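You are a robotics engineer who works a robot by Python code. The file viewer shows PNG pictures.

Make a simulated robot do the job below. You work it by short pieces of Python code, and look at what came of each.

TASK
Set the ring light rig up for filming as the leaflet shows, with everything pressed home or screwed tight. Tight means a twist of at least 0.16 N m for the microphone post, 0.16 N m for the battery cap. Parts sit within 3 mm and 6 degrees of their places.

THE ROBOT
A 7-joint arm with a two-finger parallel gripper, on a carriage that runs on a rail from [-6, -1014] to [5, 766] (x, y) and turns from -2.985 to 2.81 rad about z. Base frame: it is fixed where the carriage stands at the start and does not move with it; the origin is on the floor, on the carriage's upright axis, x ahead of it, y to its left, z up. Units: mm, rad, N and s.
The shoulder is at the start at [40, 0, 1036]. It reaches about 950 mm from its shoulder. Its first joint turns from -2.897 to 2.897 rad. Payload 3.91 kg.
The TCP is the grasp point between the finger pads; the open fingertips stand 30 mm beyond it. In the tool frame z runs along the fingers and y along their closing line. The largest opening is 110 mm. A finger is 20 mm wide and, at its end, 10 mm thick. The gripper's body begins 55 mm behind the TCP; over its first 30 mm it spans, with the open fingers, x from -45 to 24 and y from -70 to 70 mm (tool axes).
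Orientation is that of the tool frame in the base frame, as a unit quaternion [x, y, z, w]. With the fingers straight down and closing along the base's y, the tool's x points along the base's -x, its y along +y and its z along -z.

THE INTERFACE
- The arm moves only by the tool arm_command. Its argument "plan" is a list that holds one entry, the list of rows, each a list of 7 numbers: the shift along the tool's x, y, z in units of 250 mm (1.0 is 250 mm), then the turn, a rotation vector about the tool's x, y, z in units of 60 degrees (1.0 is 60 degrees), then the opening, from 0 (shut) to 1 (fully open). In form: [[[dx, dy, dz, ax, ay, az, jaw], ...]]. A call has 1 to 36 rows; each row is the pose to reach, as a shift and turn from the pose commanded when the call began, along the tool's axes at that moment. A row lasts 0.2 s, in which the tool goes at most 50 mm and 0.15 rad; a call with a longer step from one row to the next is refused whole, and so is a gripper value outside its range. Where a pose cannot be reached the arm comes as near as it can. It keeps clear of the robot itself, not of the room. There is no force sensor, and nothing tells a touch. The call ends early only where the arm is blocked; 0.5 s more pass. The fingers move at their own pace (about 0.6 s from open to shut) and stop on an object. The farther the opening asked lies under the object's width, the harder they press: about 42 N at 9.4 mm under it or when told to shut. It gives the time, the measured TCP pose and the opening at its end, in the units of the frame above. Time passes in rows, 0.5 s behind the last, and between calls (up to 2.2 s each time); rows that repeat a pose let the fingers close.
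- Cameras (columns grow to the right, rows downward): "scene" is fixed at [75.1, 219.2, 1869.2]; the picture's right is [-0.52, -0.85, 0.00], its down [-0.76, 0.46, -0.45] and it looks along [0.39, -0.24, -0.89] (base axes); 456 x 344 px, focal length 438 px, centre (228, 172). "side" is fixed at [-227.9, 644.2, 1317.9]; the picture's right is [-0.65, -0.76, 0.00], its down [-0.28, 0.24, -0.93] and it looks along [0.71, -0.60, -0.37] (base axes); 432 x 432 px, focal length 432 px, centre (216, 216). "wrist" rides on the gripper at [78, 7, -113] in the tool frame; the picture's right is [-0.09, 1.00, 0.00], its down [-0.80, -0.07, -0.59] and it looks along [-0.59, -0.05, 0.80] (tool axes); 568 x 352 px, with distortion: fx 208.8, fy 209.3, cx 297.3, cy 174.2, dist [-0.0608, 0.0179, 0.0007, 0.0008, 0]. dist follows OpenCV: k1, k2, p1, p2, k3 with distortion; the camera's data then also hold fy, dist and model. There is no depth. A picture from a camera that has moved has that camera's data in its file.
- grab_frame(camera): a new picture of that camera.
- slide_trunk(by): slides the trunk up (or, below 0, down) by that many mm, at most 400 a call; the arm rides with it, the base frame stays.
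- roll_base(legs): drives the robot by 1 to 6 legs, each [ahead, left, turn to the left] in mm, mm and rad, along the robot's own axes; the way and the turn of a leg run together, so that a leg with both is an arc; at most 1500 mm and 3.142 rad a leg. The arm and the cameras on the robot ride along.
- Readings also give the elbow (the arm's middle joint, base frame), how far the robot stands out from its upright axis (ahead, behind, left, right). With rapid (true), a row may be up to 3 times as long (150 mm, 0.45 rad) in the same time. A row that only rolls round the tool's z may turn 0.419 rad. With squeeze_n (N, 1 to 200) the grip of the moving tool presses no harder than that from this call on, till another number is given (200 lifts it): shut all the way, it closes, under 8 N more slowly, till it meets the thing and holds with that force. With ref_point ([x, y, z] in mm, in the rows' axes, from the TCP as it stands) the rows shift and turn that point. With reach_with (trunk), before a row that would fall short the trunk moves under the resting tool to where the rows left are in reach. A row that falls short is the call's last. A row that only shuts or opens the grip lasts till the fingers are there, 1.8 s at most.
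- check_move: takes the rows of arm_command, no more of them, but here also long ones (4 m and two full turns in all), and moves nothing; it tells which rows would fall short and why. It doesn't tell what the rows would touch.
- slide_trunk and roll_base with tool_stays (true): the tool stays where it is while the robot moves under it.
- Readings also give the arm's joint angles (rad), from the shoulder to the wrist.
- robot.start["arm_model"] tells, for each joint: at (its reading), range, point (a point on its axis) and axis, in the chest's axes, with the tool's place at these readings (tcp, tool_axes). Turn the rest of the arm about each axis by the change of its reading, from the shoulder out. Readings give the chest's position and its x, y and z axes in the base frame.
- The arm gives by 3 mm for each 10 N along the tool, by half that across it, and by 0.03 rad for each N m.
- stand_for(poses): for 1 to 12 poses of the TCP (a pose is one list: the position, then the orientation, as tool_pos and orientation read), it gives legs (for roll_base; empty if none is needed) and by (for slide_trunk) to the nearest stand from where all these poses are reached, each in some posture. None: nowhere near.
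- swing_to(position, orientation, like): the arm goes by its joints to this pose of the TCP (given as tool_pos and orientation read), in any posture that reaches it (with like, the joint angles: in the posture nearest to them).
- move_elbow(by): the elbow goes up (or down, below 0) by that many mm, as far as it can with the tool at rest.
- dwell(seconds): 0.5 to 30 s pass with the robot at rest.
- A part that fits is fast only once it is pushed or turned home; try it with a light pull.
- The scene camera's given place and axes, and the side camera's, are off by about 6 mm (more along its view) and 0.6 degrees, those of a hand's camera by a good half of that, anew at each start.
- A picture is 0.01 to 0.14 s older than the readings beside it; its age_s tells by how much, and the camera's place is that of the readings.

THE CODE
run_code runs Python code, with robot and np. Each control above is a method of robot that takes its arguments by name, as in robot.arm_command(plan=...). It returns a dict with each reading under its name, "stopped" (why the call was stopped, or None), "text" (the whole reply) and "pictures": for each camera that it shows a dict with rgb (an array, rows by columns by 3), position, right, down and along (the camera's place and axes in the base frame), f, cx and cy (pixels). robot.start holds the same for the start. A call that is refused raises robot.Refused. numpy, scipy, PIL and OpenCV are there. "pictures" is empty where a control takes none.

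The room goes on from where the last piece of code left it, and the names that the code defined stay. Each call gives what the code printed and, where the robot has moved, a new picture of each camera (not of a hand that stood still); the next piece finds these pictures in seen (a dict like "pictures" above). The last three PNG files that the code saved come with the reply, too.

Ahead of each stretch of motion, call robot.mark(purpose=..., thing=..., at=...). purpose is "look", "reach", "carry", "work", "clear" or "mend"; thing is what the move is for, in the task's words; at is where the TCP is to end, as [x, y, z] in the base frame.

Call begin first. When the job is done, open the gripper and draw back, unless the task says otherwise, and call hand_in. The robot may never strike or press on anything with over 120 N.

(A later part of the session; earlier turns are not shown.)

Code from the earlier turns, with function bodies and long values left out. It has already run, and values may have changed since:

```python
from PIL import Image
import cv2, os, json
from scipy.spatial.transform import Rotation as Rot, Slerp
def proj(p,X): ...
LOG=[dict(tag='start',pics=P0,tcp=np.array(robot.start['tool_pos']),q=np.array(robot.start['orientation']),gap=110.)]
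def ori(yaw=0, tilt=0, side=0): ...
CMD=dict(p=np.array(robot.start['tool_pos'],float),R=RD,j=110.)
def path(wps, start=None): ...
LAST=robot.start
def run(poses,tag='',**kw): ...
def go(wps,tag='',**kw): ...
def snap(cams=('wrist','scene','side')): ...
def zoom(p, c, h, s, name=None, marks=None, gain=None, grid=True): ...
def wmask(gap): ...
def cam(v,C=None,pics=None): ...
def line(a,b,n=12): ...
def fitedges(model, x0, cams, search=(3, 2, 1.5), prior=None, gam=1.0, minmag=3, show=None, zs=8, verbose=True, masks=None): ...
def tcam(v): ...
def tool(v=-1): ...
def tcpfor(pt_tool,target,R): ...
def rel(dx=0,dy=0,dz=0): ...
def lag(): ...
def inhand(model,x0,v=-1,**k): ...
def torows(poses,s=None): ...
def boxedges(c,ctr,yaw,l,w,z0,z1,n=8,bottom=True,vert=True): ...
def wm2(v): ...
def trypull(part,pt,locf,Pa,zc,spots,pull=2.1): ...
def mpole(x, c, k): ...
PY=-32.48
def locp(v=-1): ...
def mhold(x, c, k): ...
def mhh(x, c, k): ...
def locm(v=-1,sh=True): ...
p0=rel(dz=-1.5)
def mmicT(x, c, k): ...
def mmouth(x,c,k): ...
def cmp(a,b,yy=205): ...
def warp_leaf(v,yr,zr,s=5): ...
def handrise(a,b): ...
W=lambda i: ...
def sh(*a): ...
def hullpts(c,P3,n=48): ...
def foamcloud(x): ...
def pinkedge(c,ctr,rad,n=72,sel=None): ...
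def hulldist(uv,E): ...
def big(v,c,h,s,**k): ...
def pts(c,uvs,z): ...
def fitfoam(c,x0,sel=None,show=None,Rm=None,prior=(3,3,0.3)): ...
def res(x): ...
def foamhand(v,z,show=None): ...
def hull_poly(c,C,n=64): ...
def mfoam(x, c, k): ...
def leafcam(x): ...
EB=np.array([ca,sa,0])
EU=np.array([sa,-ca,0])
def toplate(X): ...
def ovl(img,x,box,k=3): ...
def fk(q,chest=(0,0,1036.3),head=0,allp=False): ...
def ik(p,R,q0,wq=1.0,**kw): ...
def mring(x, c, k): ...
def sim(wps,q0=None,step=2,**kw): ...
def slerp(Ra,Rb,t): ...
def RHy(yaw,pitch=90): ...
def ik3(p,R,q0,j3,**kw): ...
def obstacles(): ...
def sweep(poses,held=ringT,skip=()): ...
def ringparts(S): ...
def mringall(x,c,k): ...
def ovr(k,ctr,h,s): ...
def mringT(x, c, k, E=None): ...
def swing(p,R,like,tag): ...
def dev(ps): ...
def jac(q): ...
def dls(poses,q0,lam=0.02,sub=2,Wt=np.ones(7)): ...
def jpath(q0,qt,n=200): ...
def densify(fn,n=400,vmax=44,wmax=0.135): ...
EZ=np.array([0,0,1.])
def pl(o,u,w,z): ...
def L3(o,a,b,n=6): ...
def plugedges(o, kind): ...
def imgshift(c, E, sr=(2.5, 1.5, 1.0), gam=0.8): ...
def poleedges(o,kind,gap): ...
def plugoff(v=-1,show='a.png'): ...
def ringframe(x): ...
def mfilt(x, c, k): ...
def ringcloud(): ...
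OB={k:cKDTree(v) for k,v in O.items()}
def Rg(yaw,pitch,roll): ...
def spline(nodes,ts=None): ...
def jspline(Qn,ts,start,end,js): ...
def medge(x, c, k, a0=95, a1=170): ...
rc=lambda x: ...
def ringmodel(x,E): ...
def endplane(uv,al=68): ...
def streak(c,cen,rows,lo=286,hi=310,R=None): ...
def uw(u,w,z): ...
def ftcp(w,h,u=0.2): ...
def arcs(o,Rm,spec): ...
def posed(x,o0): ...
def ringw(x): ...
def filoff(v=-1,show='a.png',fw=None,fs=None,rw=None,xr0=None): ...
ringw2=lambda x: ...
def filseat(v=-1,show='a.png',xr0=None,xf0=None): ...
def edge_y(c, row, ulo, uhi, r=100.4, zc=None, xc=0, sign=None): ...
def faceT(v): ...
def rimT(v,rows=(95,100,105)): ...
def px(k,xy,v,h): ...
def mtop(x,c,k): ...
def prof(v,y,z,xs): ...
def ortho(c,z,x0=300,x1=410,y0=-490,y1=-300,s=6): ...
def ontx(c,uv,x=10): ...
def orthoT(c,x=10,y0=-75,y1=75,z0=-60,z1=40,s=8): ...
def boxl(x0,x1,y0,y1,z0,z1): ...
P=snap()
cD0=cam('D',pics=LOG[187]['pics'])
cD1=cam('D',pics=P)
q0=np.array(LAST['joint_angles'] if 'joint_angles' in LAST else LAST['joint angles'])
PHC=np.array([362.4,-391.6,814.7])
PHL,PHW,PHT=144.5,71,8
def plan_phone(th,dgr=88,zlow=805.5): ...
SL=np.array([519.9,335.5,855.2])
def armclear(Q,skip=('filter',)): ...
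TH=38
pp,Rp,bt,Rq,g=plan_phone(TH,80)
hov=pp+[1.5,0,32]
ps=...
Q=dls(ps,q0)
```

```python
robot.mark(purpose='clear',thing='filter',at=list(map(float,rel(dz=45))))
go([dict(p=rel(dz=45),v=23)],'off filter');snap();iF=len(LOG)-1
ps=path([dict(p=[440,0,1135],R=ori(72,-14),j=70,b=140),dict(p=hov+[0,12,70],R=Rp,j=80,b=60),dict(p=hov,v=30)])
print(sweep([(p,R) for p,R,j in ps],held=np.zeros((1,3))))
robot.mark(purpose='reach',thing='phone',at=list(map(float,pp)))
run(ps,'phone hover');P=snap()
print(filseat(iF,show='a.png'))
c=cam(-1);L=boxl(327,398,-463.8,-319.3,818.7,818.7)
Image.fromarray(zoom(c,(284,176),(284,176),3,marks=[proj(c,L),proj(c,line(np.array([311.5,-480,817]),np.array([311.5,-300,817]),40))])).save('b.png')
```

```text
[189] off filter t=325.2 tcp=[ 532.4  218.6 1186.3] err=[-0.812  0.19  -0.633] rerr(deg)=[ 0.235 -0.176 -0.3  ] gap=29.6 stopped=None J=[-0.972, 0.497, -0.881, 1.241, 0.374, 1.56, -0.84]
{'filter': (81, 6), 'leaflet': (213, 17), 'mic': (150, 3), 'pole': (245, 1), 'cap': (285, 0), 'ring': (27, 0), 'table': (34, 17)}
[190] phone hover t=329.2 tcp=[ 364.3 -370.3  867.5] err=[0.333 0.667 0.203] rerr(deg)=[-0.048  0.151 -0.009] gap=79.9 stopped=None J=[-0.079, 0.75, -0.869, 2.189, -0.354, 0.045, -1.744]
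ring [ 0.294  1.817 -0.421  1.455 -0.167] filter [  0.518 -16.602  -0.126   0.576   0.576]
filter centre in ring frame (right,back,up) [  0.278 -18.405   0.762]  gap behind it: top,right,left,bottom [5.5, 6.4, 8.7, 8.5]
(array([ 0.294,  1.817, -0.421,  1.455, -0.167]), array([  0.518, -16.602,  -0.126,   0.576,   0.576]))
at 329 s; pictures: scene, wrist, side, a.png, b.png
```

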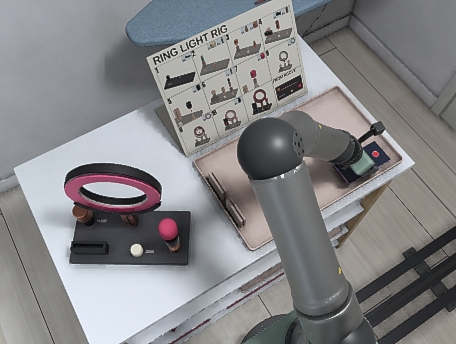

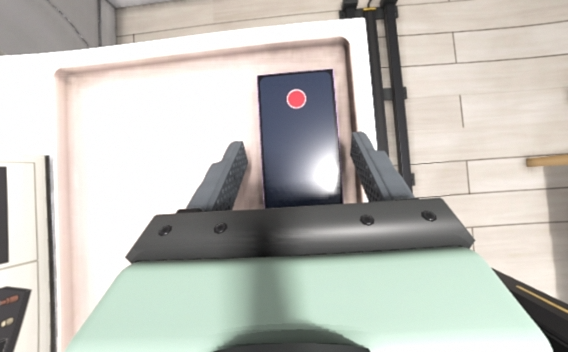

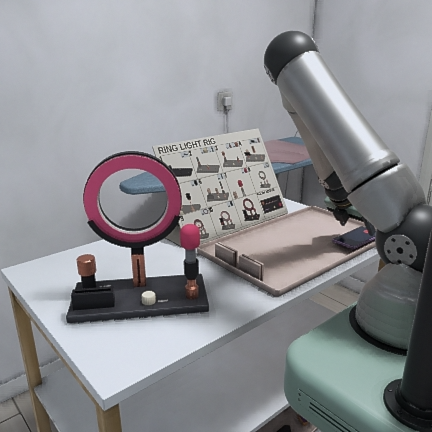

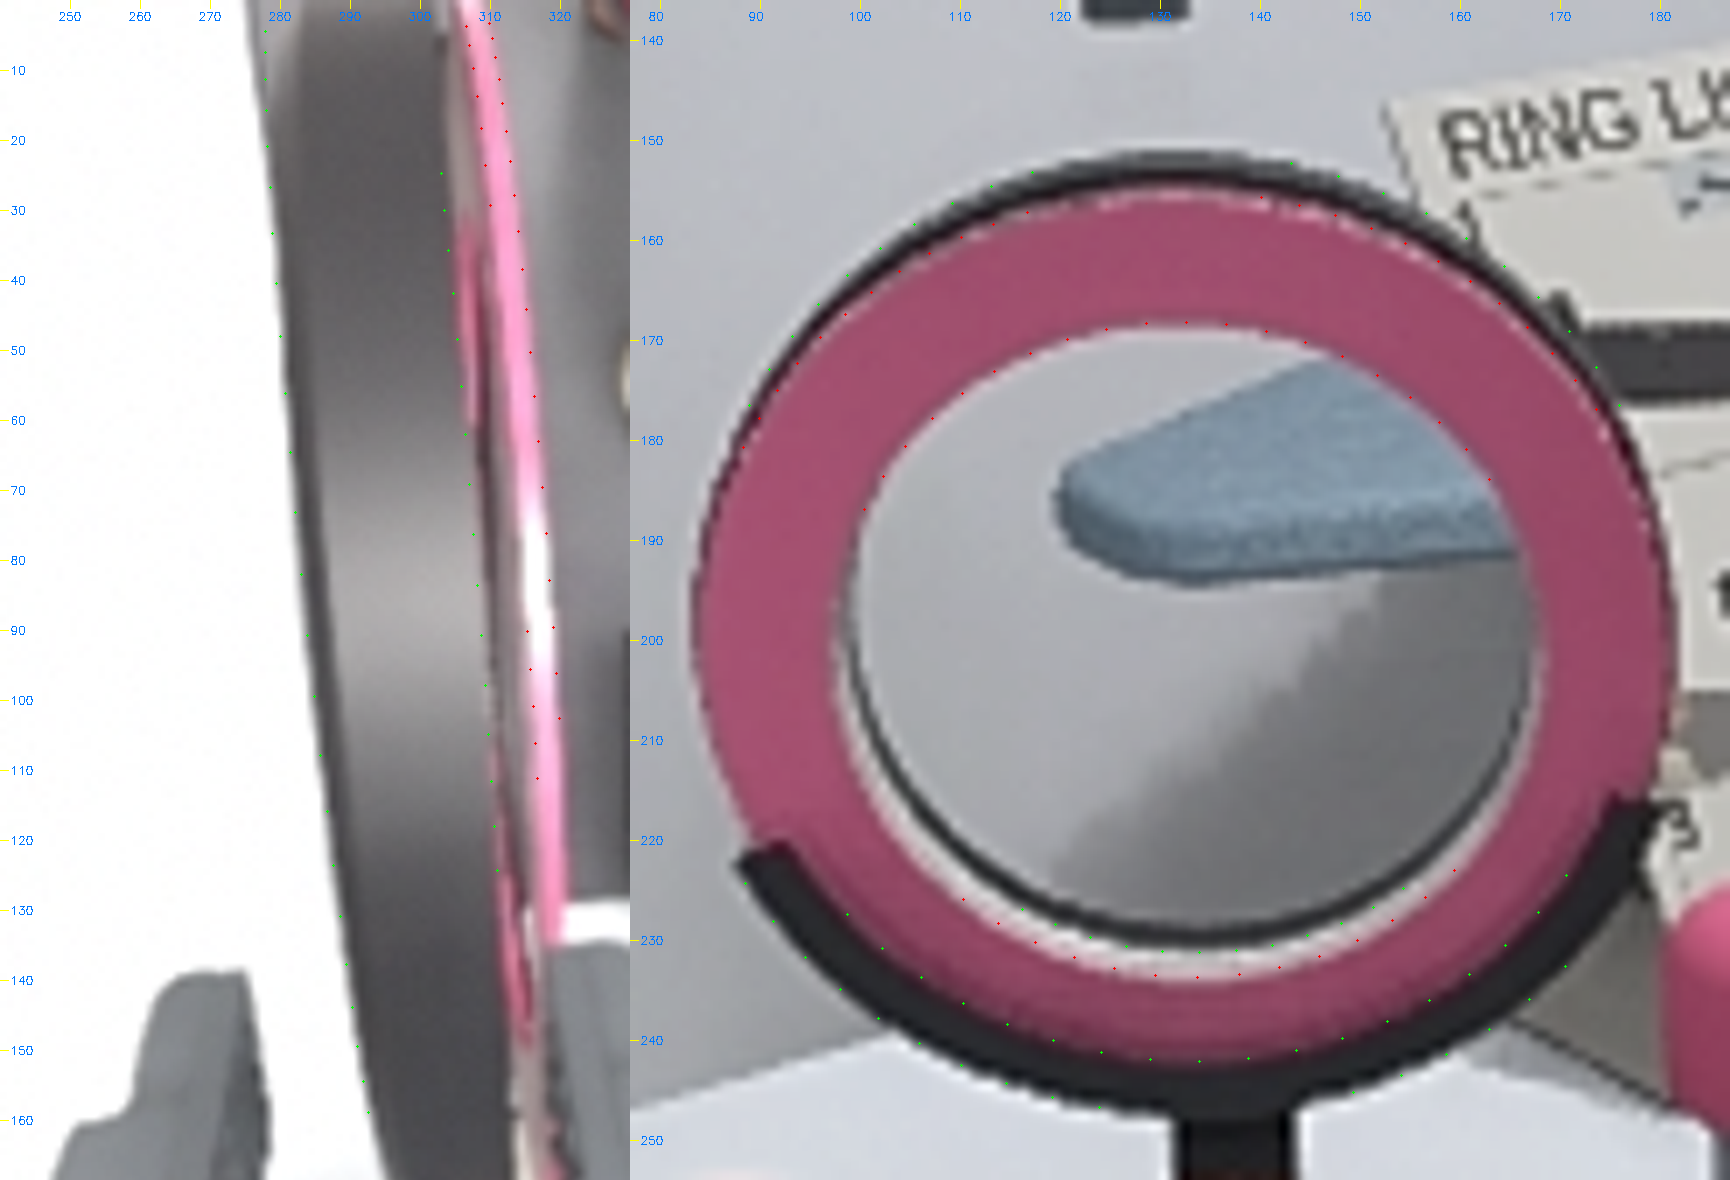

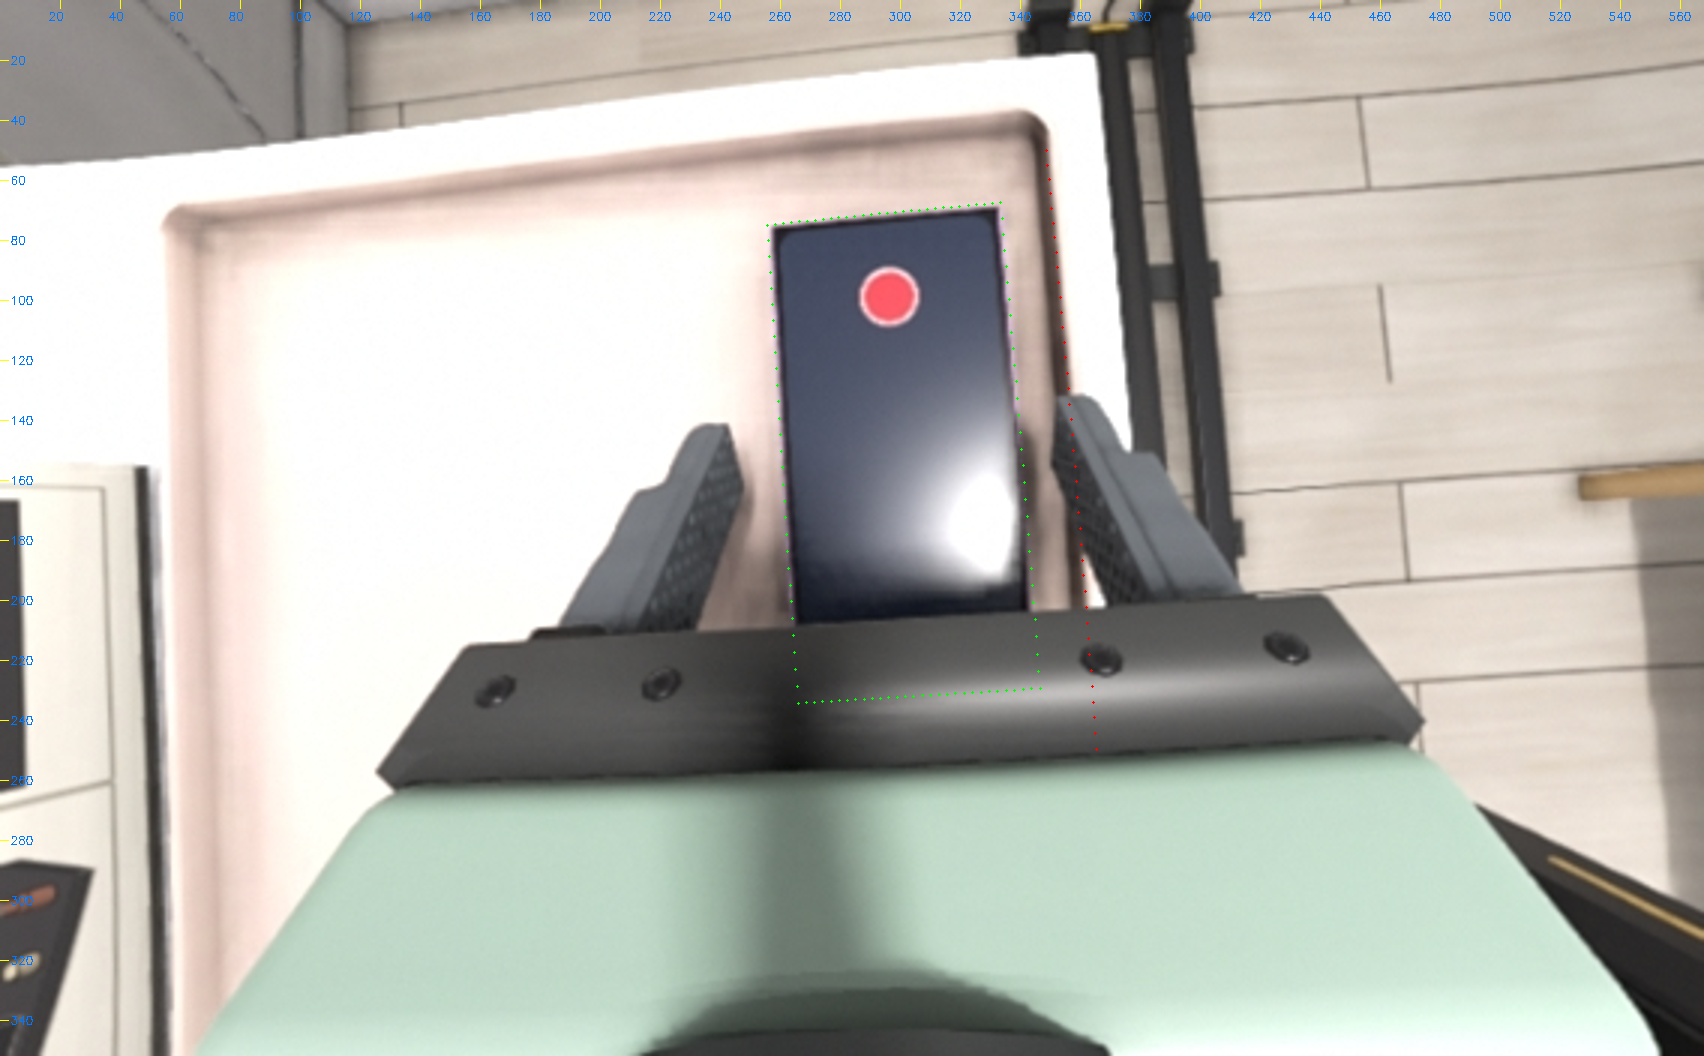

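```python
c=cam(190)
Image.fromarray(ortho(c,818.7,s=10)[:1900]).save('a.png')
Image.fromarray(orthoT(tcam(190))).save('b.png')
print(tool(190)[0],tool(190)[1].as_matrix())
# screen (dark glass) outline fit together with old views
def mscr(x,c,k):
    cs,_=boxedges(c,x[:2],x[2],x[3],x[4],x[5],x[5]);o=[]
    for i in range(4):
        a,b=cs[i],cs[(i+1)%4];a,b=a+(b-a)*.1,a+(b-a)*.9
        o.append(line(a+[0,0,x[5]],b+[0,0,x[5]],16))
    return o
for vs in ([15,105,0,44],[190],[190,15,105,106,0,44]):
    x=fitedges(mscr,[362.4,-391.6,-0.3,142,68.5,818.7],[cam(v) for v in vs],search=(1.5,1),masks=[wmask(LOG[v]['gap']) for v in vs],prior=[3,3,1,3 if len(vs)>1 else .1,3,2 if len(vs)>1 else .1])
```

```text
[ 363.593 -371.263  866.875] [[-0.002 -1.    -0.005]
 [-0.788  0.005 -0.616]
 [ 0.616  0.003 -0.788]]
fit [ 362.511 -391.644   -0.368  142.505   68.434  818.91 ] sd [0.049 0.039 0.067 0.093 0.102 0.076] n [53, 46, 64, 49] med px 0.1
fit [ 362.719 -391.828   -0.324  142.      68.893  818.7  ] sd [0.081 0.107 0.121 0.1   0.152 0.1  ] n [43] med px 0.09
fit [ 362.646 -391.62    -0.305  142.615   68.745  818.88 ] sd [0.041 0.03  0.057 0.083 0.089 0.074] n [41, 53, 46, 43, 64, 55] med px 0.14
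at 329 s; pictures: a.png, b.png
```

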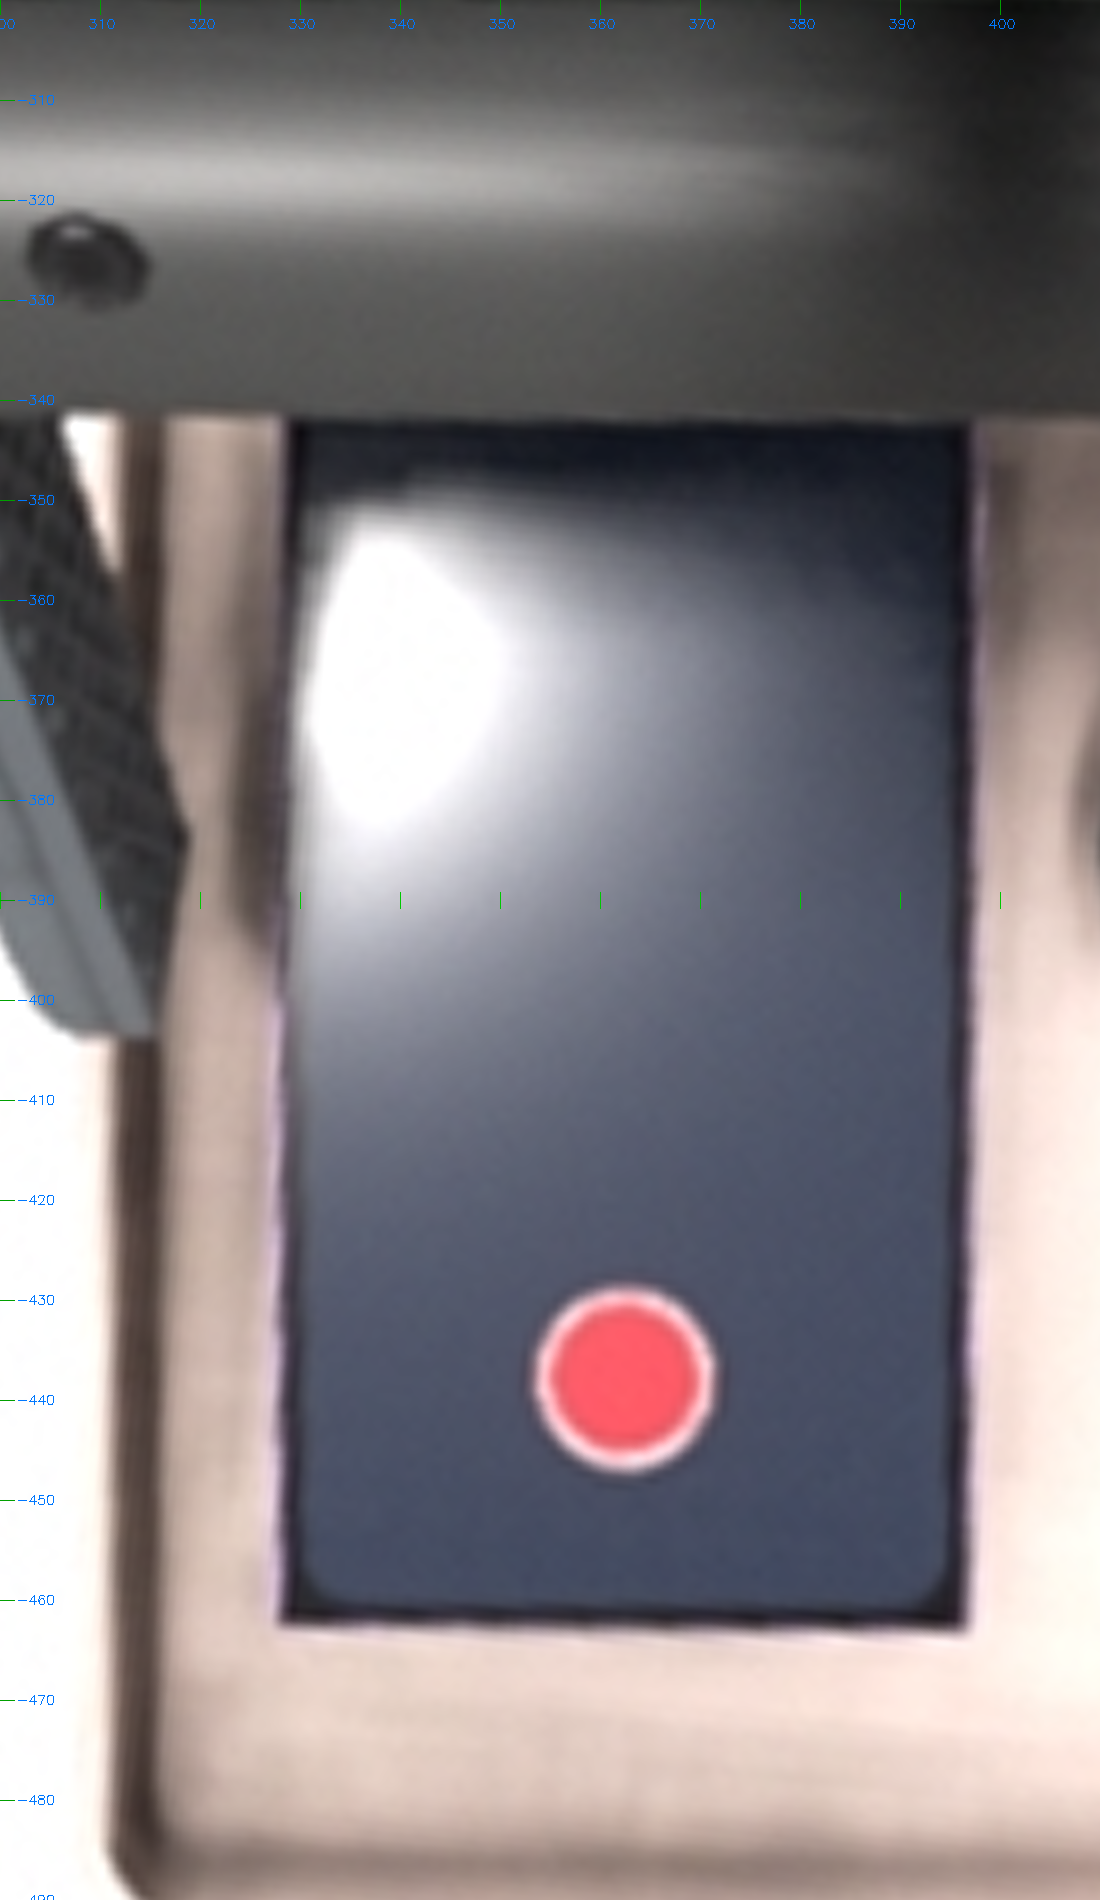

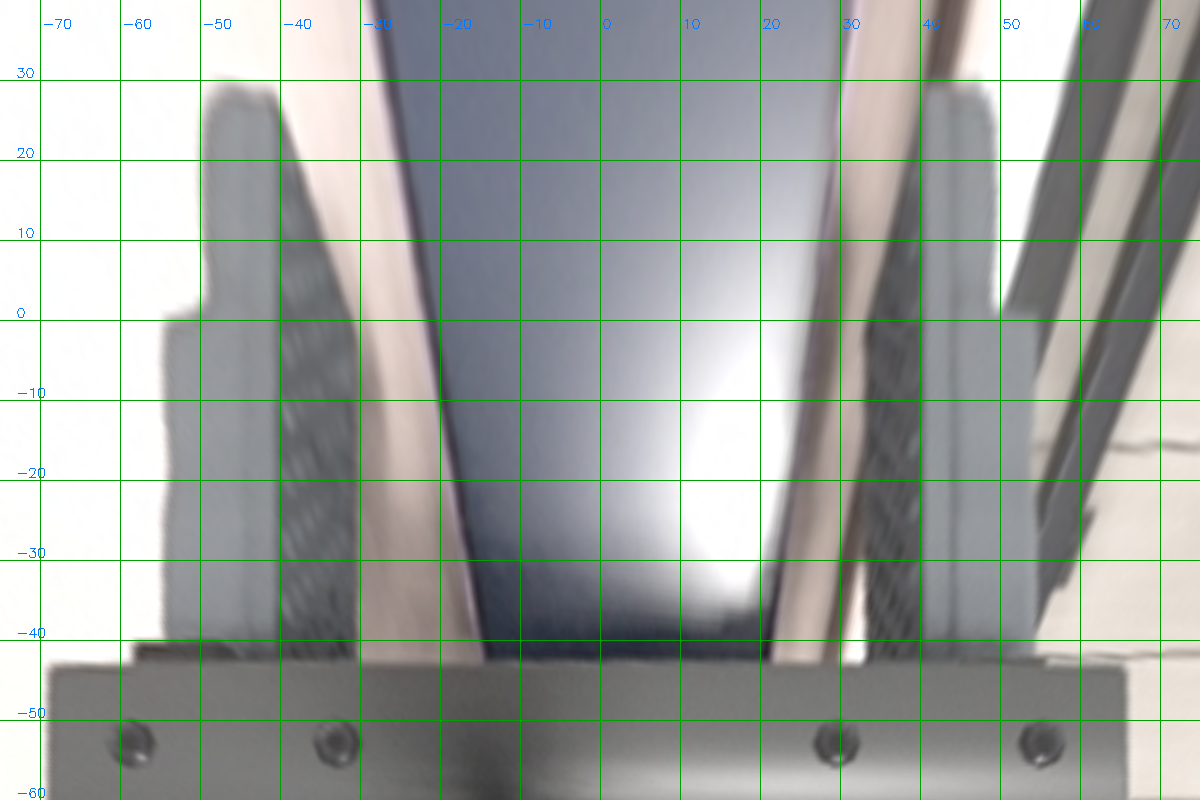

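```python
go([dict(p=[364.7,-371.0,847],v=20,b=4),dict(p=[364.7,-371.0,835.6],v=7)],'phone down');snap()
print(tool()[0])
if LAST['stopped'] is None and abs(lag()[2])<2:
    go([dict(p=[363.1,-371.0,835.6],j=72),dict(j=0,hold=2)],'phone grip',squeeze_n=200);snap()
    print(tool()[0])
Image.fromarray(np.vstack([zoom(cam(191),(296,130),(140,100),5),zoom(cam(-1),(296,130),(140,100),5)])).save('a.png')
```

```text
[191] phone down t=330.2 tcp=[ 365.  -370.7  835.4] err=[ 0.3  0.3 -0.2] rerr(deg)=[-0.048  0.151 -0.009] gap=79.9 stopped=None J=[-0.059, 0.841, -0.84, 2.178, -0.333, -0.017, -1.709]
[ 364.574 -371.192  834.826]
[192] phone grip t=331.3 tcp=[ 363.  -372.3  834.7] err=[-0.1 -1.3 -0.9] rerr(deg)=[-0.048  0.151 -0.009] gap=70.4 stopped=None J=[-0.058, 0.84, -0.84, 2.18, -0.335, -0.021, -1.709]
[ 362.721 -373.243  835.123]
at 331 s; pictures: scene, wrist, side, a.png
```

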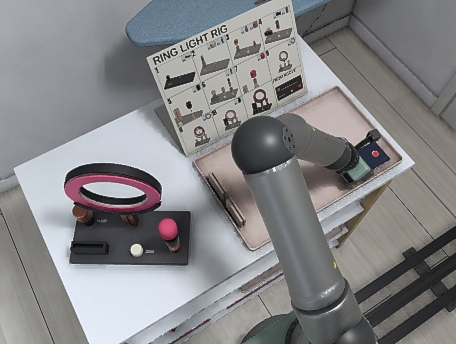

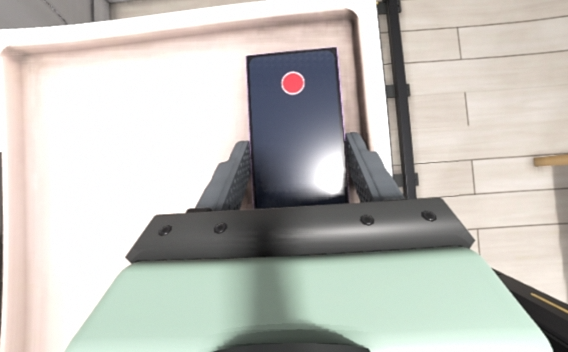

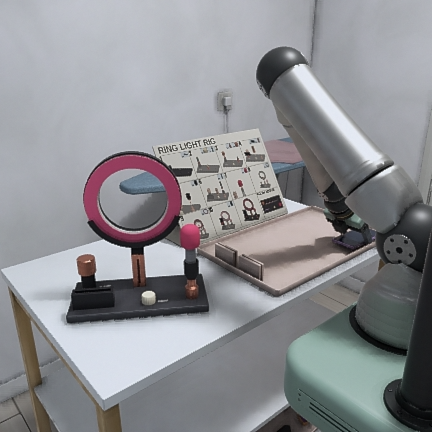

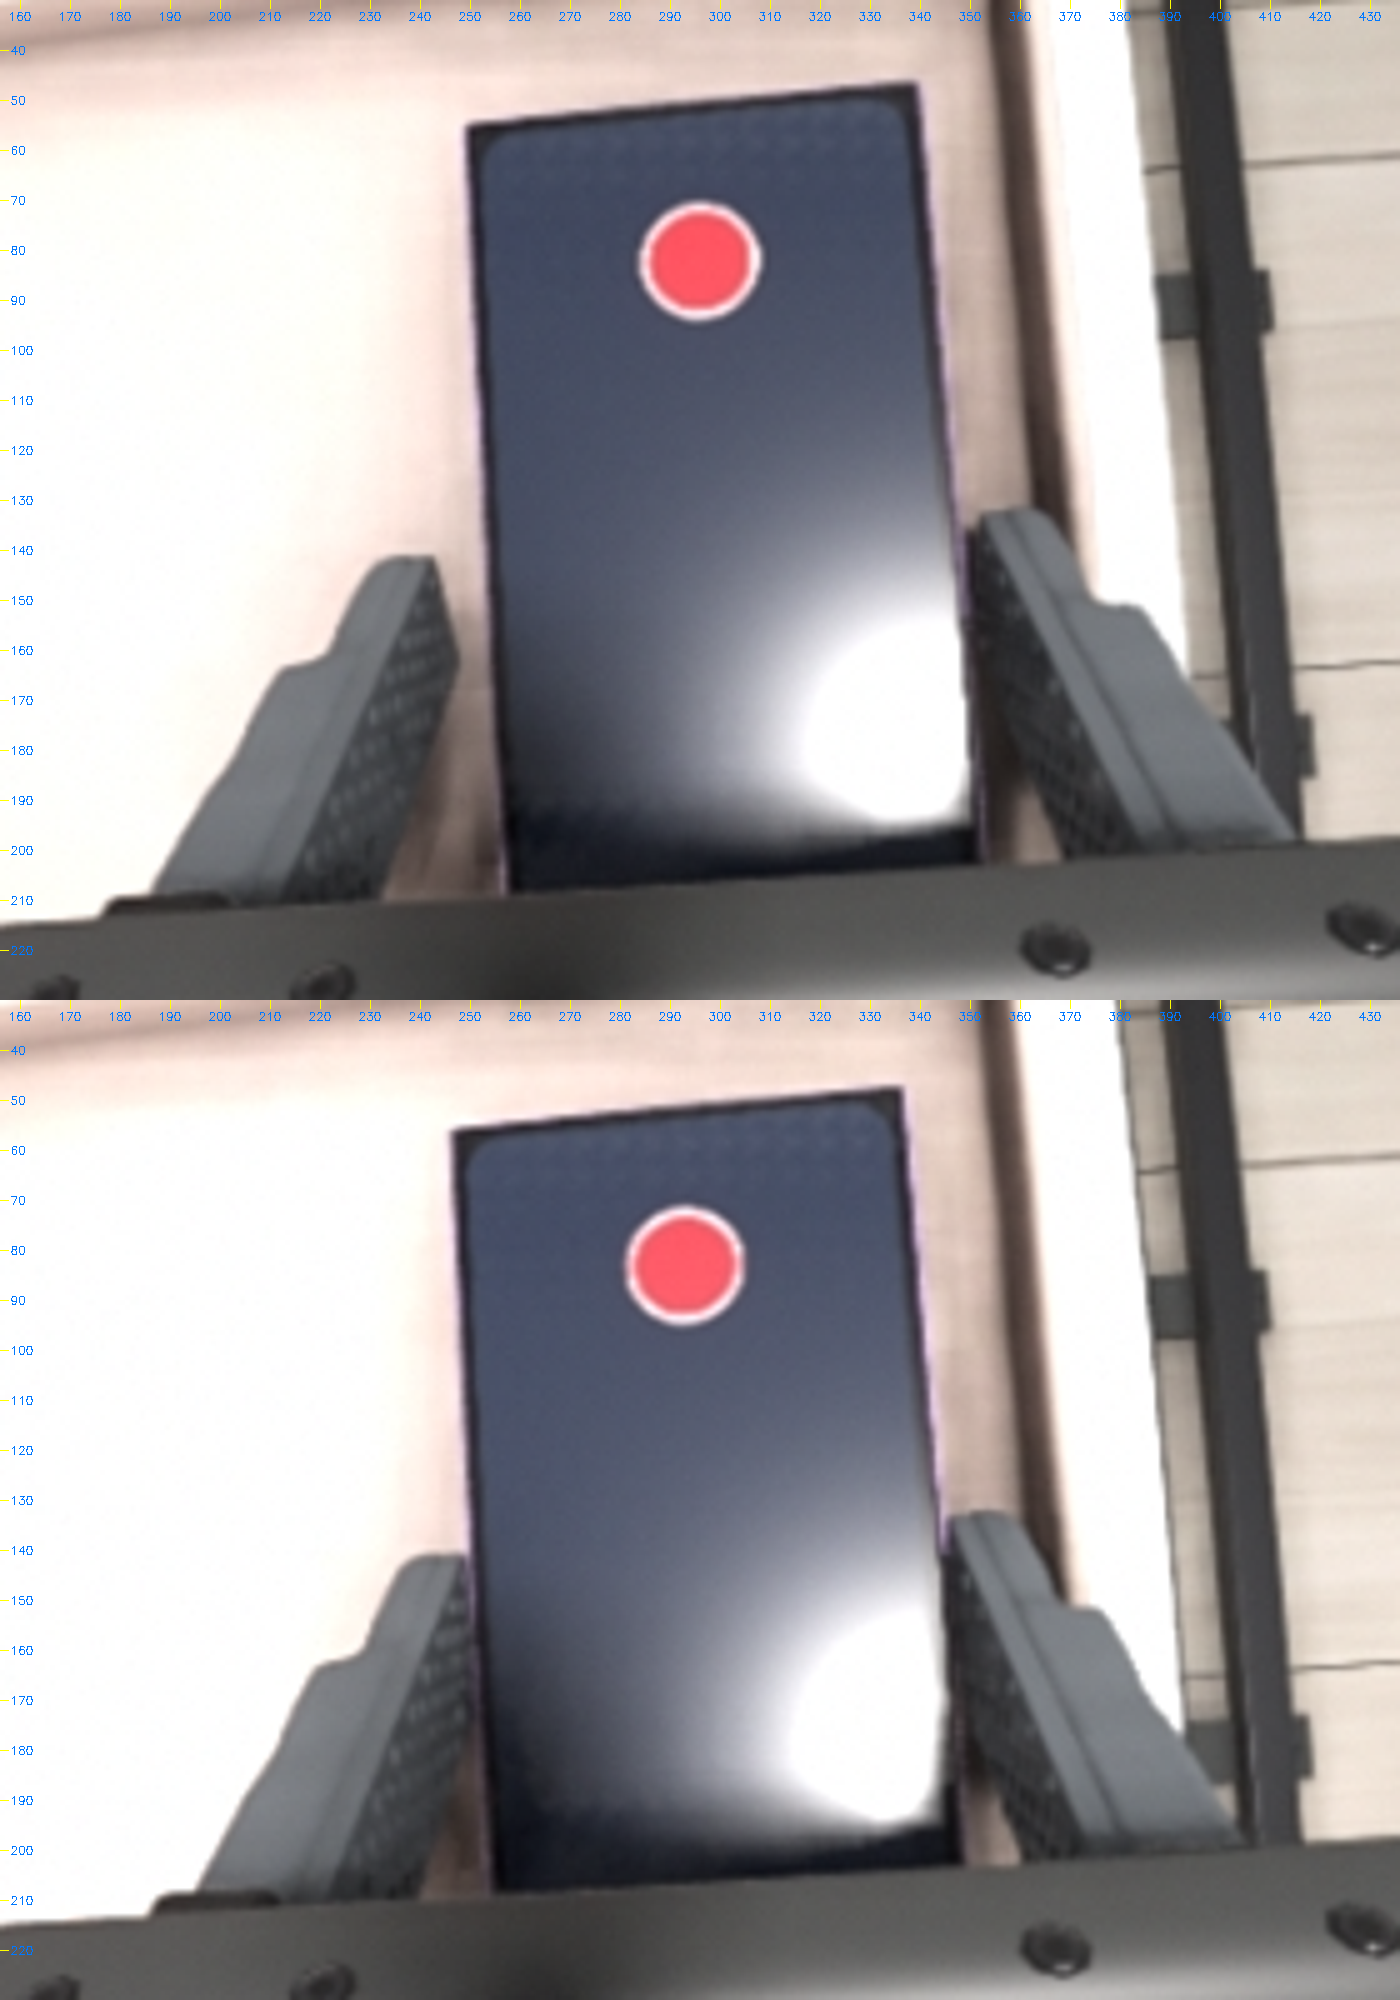

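```python
# phone frame: origin bottom centre of mid plane; x right (seen from front), y to top, z screen normal
def phlines(sidemax=70,dot=(25.9,9.35),hw=34.4,b=0.95,zf=4.1):
    P3=lambda *a:np.array(a,float)
    th=np.linspace(0,2*np.pi,28,endpoint=False)
    return [line(P3(-hw,3,zf),P3(-hw,sidemax,zf),20),line(P3(hw,3,zf),P3(hw,sidemax,zf),20),line(P3(-31,b,zf),P3(31,b,zf),24),np.c_[dot[1]*np.cos(th),dot[0]+dot[1]*np.sin(th),np.full(28,zf)]]
o_w=np.array([362.65,-391.62,814.75])+Rot.from_euler('z',-0.32,degrees=True).apply([0,-72.25,0]);R_w=Rot.from_euler('z',-0.32,degrees=True)
pt,Rt=tool(192);o_t0=Rt.inv().apply(o_w-pt);R_t0=Rt.inv()*R_w
def phpose(x): return o_t0+R_t0.apply(x[:3]),R_t0*Rot.from_rotvec(x[3:6],degrees=True)
def phfit(v,show=None,x0=np.zeros(6),prior=(2,2,2,2,1,1),sidemax=64):
    def m(x,c,k):
        o,R=phpose(x);return [o+R.apply(l) for l in phlines(sidemax)]
    return inhand(m,x0,v,search=(2,1.2,1),prior=prior,show=show)
x191=phfit(191,prior=(3,3,3,2,2,2));x192=phfit(192,show='a.png',prior=(3,3,3,2,2,2))
p1,R1=tool(191);o,R=phpose(x191);print('191 world',p1+R1.apply(o),(R1*R).as_rotvec(degrees=True),'expected',o_w)
o,R=phpose(x192);print('192 world',pt+Rt.apply(o),(Rt*R).as_rotvec(degrees=True),o)
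ims=[]
for v in (178,181,184,187,189):
    c=cam(v);uv=proj(c,SL);print(v,uv,np.round(c['position']))
print([ (i,LOG[i].get('tag')) for i in range(104,119)])
```

```text
fit [-0.87  -2.955 -4.668  0.075  0.213  0.019] sd [0.085 0.172 0.321 0.463 0.396 0.149] n [75] med px 0.1
fit [ 0.137 -1.521 -0.006  0.633 -0.26   0.065] sd [0.082 0.123 0.216 0.294 0.32  0.136] n [92] med px 0.11
191 world [ 363.249 -464.787  809.854] [ 0.033  0.211 -0.279] expected [ 362.246 -463.869  814.75 ]
192 world [ 362.375 -465.391  814.744] [ 0.632 -0.262 -0.255] [60.046 -0.197 72.809]
178 [325.534 117.89 ] [ 468.  165. 1283.]
181 [330.776 119.311] [ 472.  164. 1268.]
184 [340.028 121.18 ] [ 484.  155. 1256.]
187 [338.789 119.805] [ 483.  156. 1260.]
189 [336.765 113.35 ] [ 484.  156. 1297.]
[(104, 'cap release'), (105, 'cradle hover'), (106, 'cradle pre'), (107, 'cradle grip'), (108, 'rail hover'), (109, 'rail tip'), (110, 'rail on'), (111, 'rail on2'), (112, 'cradle press'), (113, 'cradle pull'), (114, 'cradle release'), (115, 'pole hover'), (116, 'pole pre'), (117, 'pole grip'), (118, 'tab hover')]
at 331 s; pictures: a.png
```

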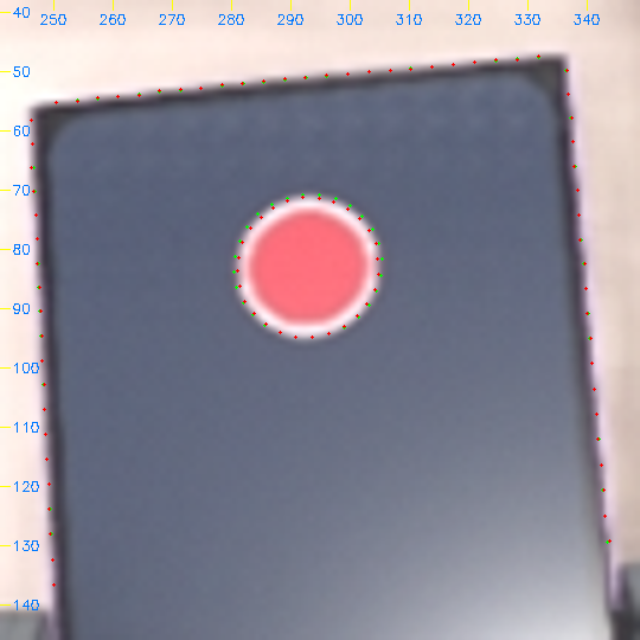

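```python
x191=phfit(191,x0=np.array([-1.9,-2.0,0,0,0,0]),prior=(3,3,3,2,2,2))
o,R=phpose(x191);print('191 world',p1+R1.apply(o),(R1*R).as_rotvec(degrees=True),'expected',o_w)
def rect(cx,cy,yaw,l,w,z,n=12,which=(0,1,2,3),m=.1):
    R=Rot.from_euler('z',yaw,degrees=True);cs=[np.array([cx,cy,z])+R.apply([a*w/2,b*l/2,0]) for a,b in((-1,-1),(-1,1),(1,1),(1,-1))]
    return [line(cs[i]+(cs[(i+1)%4]-cs[i])*m,cs[i]+(cs[(i+1)%4]-cs[i])*(1-m),n if i%2==0 else 4) for i in which]
def orthoP(c,z=855.2,ctr=None,s=10,hu=55,hw=24):
    ctr=SL if ctr is None else ctr
    U,Wv=np.meshgrid(np.arange(-hu,hu,1/s),np.arange(hw,-hw,-1/s))
    X=np.array([ctr[0],ctr[1],z])+U.ravel()[:,None]*EU+Wv.ravel()[:,None]*EB
    uv=proj(c,X).astype(np.float32)-.5
    im=cv2.remap((255*(c['rgb']/255.)**0.6).astype(np.uint8),uv[:,0].reshape(U.shape),uv[:,1].reshape(U.shape),cv2.INTER_CUBIC)
    for u in (-41,-36.4,36.4,41): cv2.line(im,(int((u+hu)*s),0),(int((u+hu)*s),im.shape[0]),(0,200,0),1)
    for w in (-11.7,-4.5,4.5,11.7): cv2.line(im,(0,int((hw-w)*s)),(im.shape[1],int((hw-w)*s)),(0,200,0),1)
    return im
vs=[112,113,114,118,184,189]
ims=[orthoP(cam(v),s=8) for v in vs]
Image.fromarray(np.vstack([np.hstack(ims[i:i+2]) for i in (0,2,4)])).save('a.png')
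for v in vs: print(v,np.round(toplate(np.array(cam(v)['position']))))
```

```text
fit [-2.236 -1.879  0.28   0.594 -0.166  0.02 ] sd [0.079 0.128 0.225 0.311 0.318 0.127] n [92] med px 0.1
191 world [ 361.888 -463.701  814.801] [ 0.552 -0.168 -0.278] expected [ 362.246 -463.869  814.75 ]
Traceback (most recent call last):
  File "code232", line 16, in <module>
    ims=[orthoP(cam(v),s=8) for v in vs]
                ~~~^^^
  File "code16", line 31, in cam
    if 'tp' not in LOG[v]: LOG[v]['tp']=toolpose(v)
                                        ~~~~~~~~^^^
  File "code16", line 17, in toolpose
    L=LOG[i];w=L['pics']['wrist'];Rc=Rot.from_matrix(camR(w).T)*Rct0.inv();pc=w['position']-Rc.apply(tc0)
               ~~~~~~~~~^^^^^^^^^
KeyError: 'wrist'
at 331 s; pictures: none, as the robot has not moved
```

```python
vs=[v for v in [110,111,112,113,114,118,119,184,189] if 'wrist' in LOG[v].get('pics',{})];print(vs)
ims=[orthoP(cam(v),s=8) for v in vs]
ims+=[ims[0]*0]*(len(ims)%2)
Image.fromarray(np.vstack([np.hstack(ims[i:i+2]) for i in range(0,len(ims),2)])).save('a.png')
for v in vs: print(v,np.round(toplate(np.array(cam(v)['position']))))
```

```text
[110, 111, 112, 113, 118, 119, 184, 189]
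110 [[ -98. -117.  157.]]
111 [[ -97. -117.  150.]]
112 [[ -97. -117.  149.]]
113 [[ -97. -117.  149.]]
118 [[ -7. -41. 264.]]
119 [[ -6. -45. 209.]]
184 [[ 79.  29. 437.]]
189 [[ 78.  28. 477.]]
at 331 s; pictures: a.png
```

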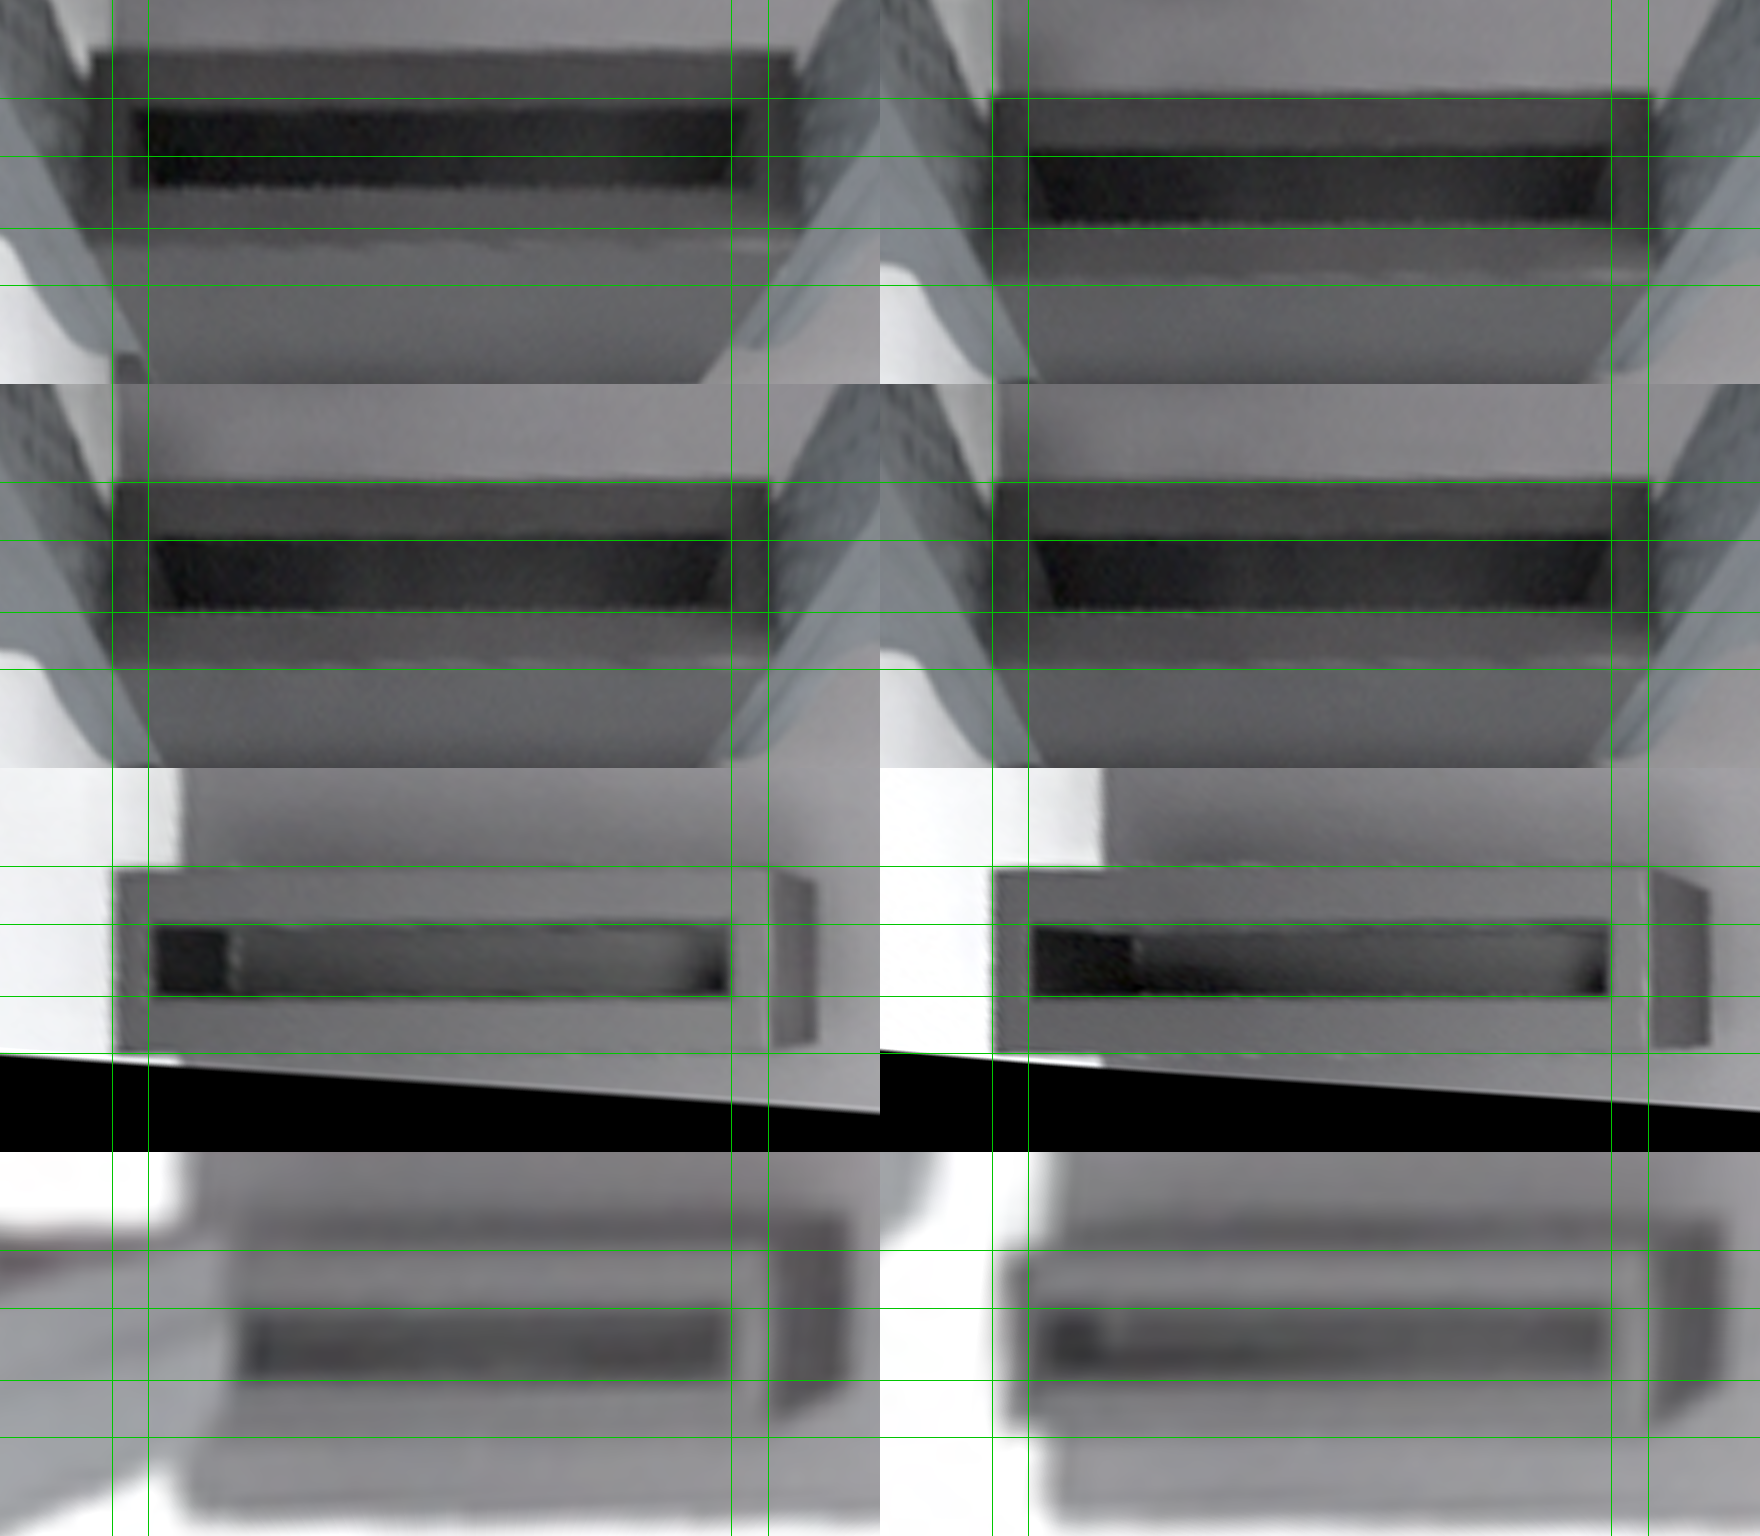

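```python
RW=Rot.from_matrix(np.c_[EU,EZ,-EB])
BIAS=np.array([0,0,0,0.58,-0.2,0.0])
def phtarget(x,h,du=0,dw=0):
    o,R=phpose(x-BIAS);Rq=RW*R.inv();return tcpfor(o,SL+[0,0,h]+du*EU+dw*EB,Rq),Rq
def phpts(x):
    o,R=phpose(x-BIAS);return o+R.apply([[a,b,0] for a in (-35.5,0,35.5) for b in np.linspace(0,144.5,7)])
pq,Rq=phtarget(x192,18);print(pq,Rq.apply([0,0,1]))
q0=np.array(LAST['joint_angles'])
p0=CMD['p'].copy()
wps=[dict(p=p0+[0,0,75],v=25,b=45),dict(p=[335,-110,1030],R=ori(48,-6),b=140),dict(p=[325,215,1085],R=ori(-2,26),b=130),dict(p=pq-EB*45+[0,0,45],R=Rq,b=45),dict(p=pq,v=25)]
ps=path(wps);Q=dls(ps,q0)
for (p,R,j),q in zip(ps,Q): print(p.round(),q.round(2),fk(q,allp=True)[2][3].round(),round(np.linalg.svd(jac(q))[1][-1],3),(p+R.apply(phpose(x192)[0])).round())
print(armclear(Q));print(sweep([(p,R) for p,R,j in ps],held=phpts(x192)))
print(robot.check_move(plan=[torows(ps)])['text'])
```

```text
[502.803 346.433 965.367] [ 0.666 -0.42  -0.617]
Traceback (most recent call last):
  File "code234", line 8, in <module>
    q0=np.array(LAST['joint_angles'])
                ~~~~^^^^^^^^^^^^^^^^
KeyError: 'joint_angles'
at 331 s; pictures: none, as the robot has not moved
```

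```python
q0=np.array(LAST['joint angles'])
p0=CMD['p'].copy()
wps=[dict(p=p0+[0,0,75],v=25,b=45),dict(p=[335,-110,1030],R=ori(48,-6),b=140),dict(p=[325,215,1085],R=ori(-2,26),b=130),dict(p=pq-EB*45+[0,0,45],R=Rq,b=45),dict(p=pq,v=25)]
ps=path(wps);Q=dls(ps,q0)
for (p,R,j),q in zip(ps,Q): print(p.round(),q.round(2),fk(q,allp=True)[2][3].round(),round(np.linalg.svd(jac(q))[1][-1],3),(p+R.apply(phpose(x192)[0])).round())
print(armclear(Q));print(sweep([(p,R) for p,R,j in ps],held=phpts(x192)))
print(robot.check_move(plan=[torows(ps)])['text'])
```

```text
[ 363. -371.  860.] [-0.07  0.77 -0.86  2.19 -0.36  0.03 -1.73] [ 323.   -8. 1292.] 0.352 [ 363. -463.  840.]
[ 363. -370.  885.] [-0.09  0.7  -0.89  2.19 -0.38  0.08 -1.75] [ 305.   -5. 1312.] 0.339 [ 363. -462.  865.]
[ 362. -360.  909.] [-0.14  0.63 -0.92  2.21 -0.39  0.15 -1.76] [ 283.    4. 1331.] 0.33 [ 361. -452.  887.]
[ 358. -328.  930.] [-0.19  0.5  -0.91  2.22 -0.34  0.31 -1.73] [ 246.    9. 1358.] 0.323 [ 348. -417.  902.]
[ 354. -290.  948.] [-0.28  0.4  -0.93  2.23 -0.29  0.46 -1.66] [ 212.   17. 1377.] 0.315 [ 336. -375.  912.]
[ 350. -251.  965.] [-0.38  0.3  -0.96  2.25 -0.25  0.6  -1.57] [ 176.   21. 1392.] 0.298 [ 325. -332.  922.]
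[ 346. -213.  982.] [-0.49  0.2  -1.    2.26 -0.23  0.72 -1.44] [ 140.   17. 1405.] 0.274 [ 314. -287.  933.]
[ 343. -174.  998.] [-0.59  0.09 -1.01  2.27 -0.23  0.83 -1.27] [ 103.    4. 1413.] 0.256 [ 305. -240.  942.]
[ 339. -135. 1012.] [-0.66 -0.02 -0.98  2.28 -0.22  0.92 -1.09] [  70.  -17. 1417.] 0.263 [ 297. -192.  950.]
[ 337.  -95. 1025.] [-0.7  -0.13 -0.9   2.3  -0.21  0.97 -0.87] [  40.  -39. 1416.] 0.296 [ 291. -143.  958.]
[ 334.  -54. 1036.] [-0.71 -0.22 -0.78  2.34 -0.23  0.96 -0.61] [  13.  -58. 1413.] 0.345 [289. -95. 964.]
[ 332.  -12. 1046.] [-0.71 -0.28 -0.64  2.37 -0.23  0.94 -0.36] [  -4.  -68. 1410.] 0.382 [288. -46. 970.]
[ 331.   30. 1054.] [-0.71 -0.31 -0.5   2.39 -0.23  0.9  -0.11] [ -13.  -70. 1408.] 0.401 [288.   3. 974.]
[ 329.   72. 1061.] [-0.71 -0.32 -0.36  2.4  -0.23  0.85  0.14] [ -17.  -66. 1408.] 0.404 [290.  52. 977.]
[ 328.  114. 1068.] [-0.7  -0.31 -0.21  2.39 -0.26  0.81  0.41] [ -16.  -57. 1410.] 0.395 [293. 101. 981.]
[ 331.  155. 1072.] [-0.69 -0.27 -0.06  2.36 -0.31  0.77  0.69] [  -7.  -42. 1413.] 0.373 [301. 148. 983.]
[ 339.  193. 1072.] [-0.66 -0.2   0.07  2.32 -0.41  0.74  0.99] [   9.  -21. 1416.] 0.346 [314. 191. 981.]
[ 352.  229. 1068.] [-0.65 -0.09  0.19  2.26 -0.59  0.76  1.32] [  37.    6. 1418.] 0.336 [335. 229. 975.]
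[ 371.  262. 1060.] [-0.67  0.04  0.26  2.17 -0.78  0.84  1.63] [  74.   39. 1415.] 0.363 [362. 261. 966.]
[ 395.  293. 1047.] [-0.72  0.19  0.27  2.07 -0.93  0.94  1.86] [ 113.   78. 1403.] 0.407 [394. 291. 953.]
[ 422.  323. 1033.] [-0.78  0.34  0.25  1.94 -1.03  1.06  2.03] [ 148.  119. 1382.] 0.446 [428. 318. 939.]
[ 449.  353. 1018.] [-0.83  0.49  0.22  1.79 -1.09  1.17  2.14] [ 176.  162. 1354.] 0.463 [462. 344. 925.]
[ 472.  363. 1000.] [-0.85  0.59  0.18  1.7  -1.13  1.21  2.2 ] [ 194.  186. 1332.] 0.457 [489. 352. 908.]
[488. 356. 983.] [-0.83  0.62  0.17  1.7  -1.15  1.18  2.21] [ 205.  190. 1324.] 0.447 [505. 345. 891.]
[503. 346. 965.] [-0.81  0.65  0.15  1.7  -1.18  1.14  2.23] [ 215.  192. 1316.] 0.437 [520. 336. 873.]
{'leaflet': (241, 0), 'mic': (144, 17), 'pole': (159, 24), 'cap': (148, 24), 'ring': (98, 24)}
{'filter': (53, 11), 'leaflet': (211, 0), 'mic': (64, 17), 'pole': (75, 24), 'cap': (60, 24), 'ring': (44, 24), 'table': (28, 0)}
every row is in reach
at 331 s; pictures: scene, wrist, side
```

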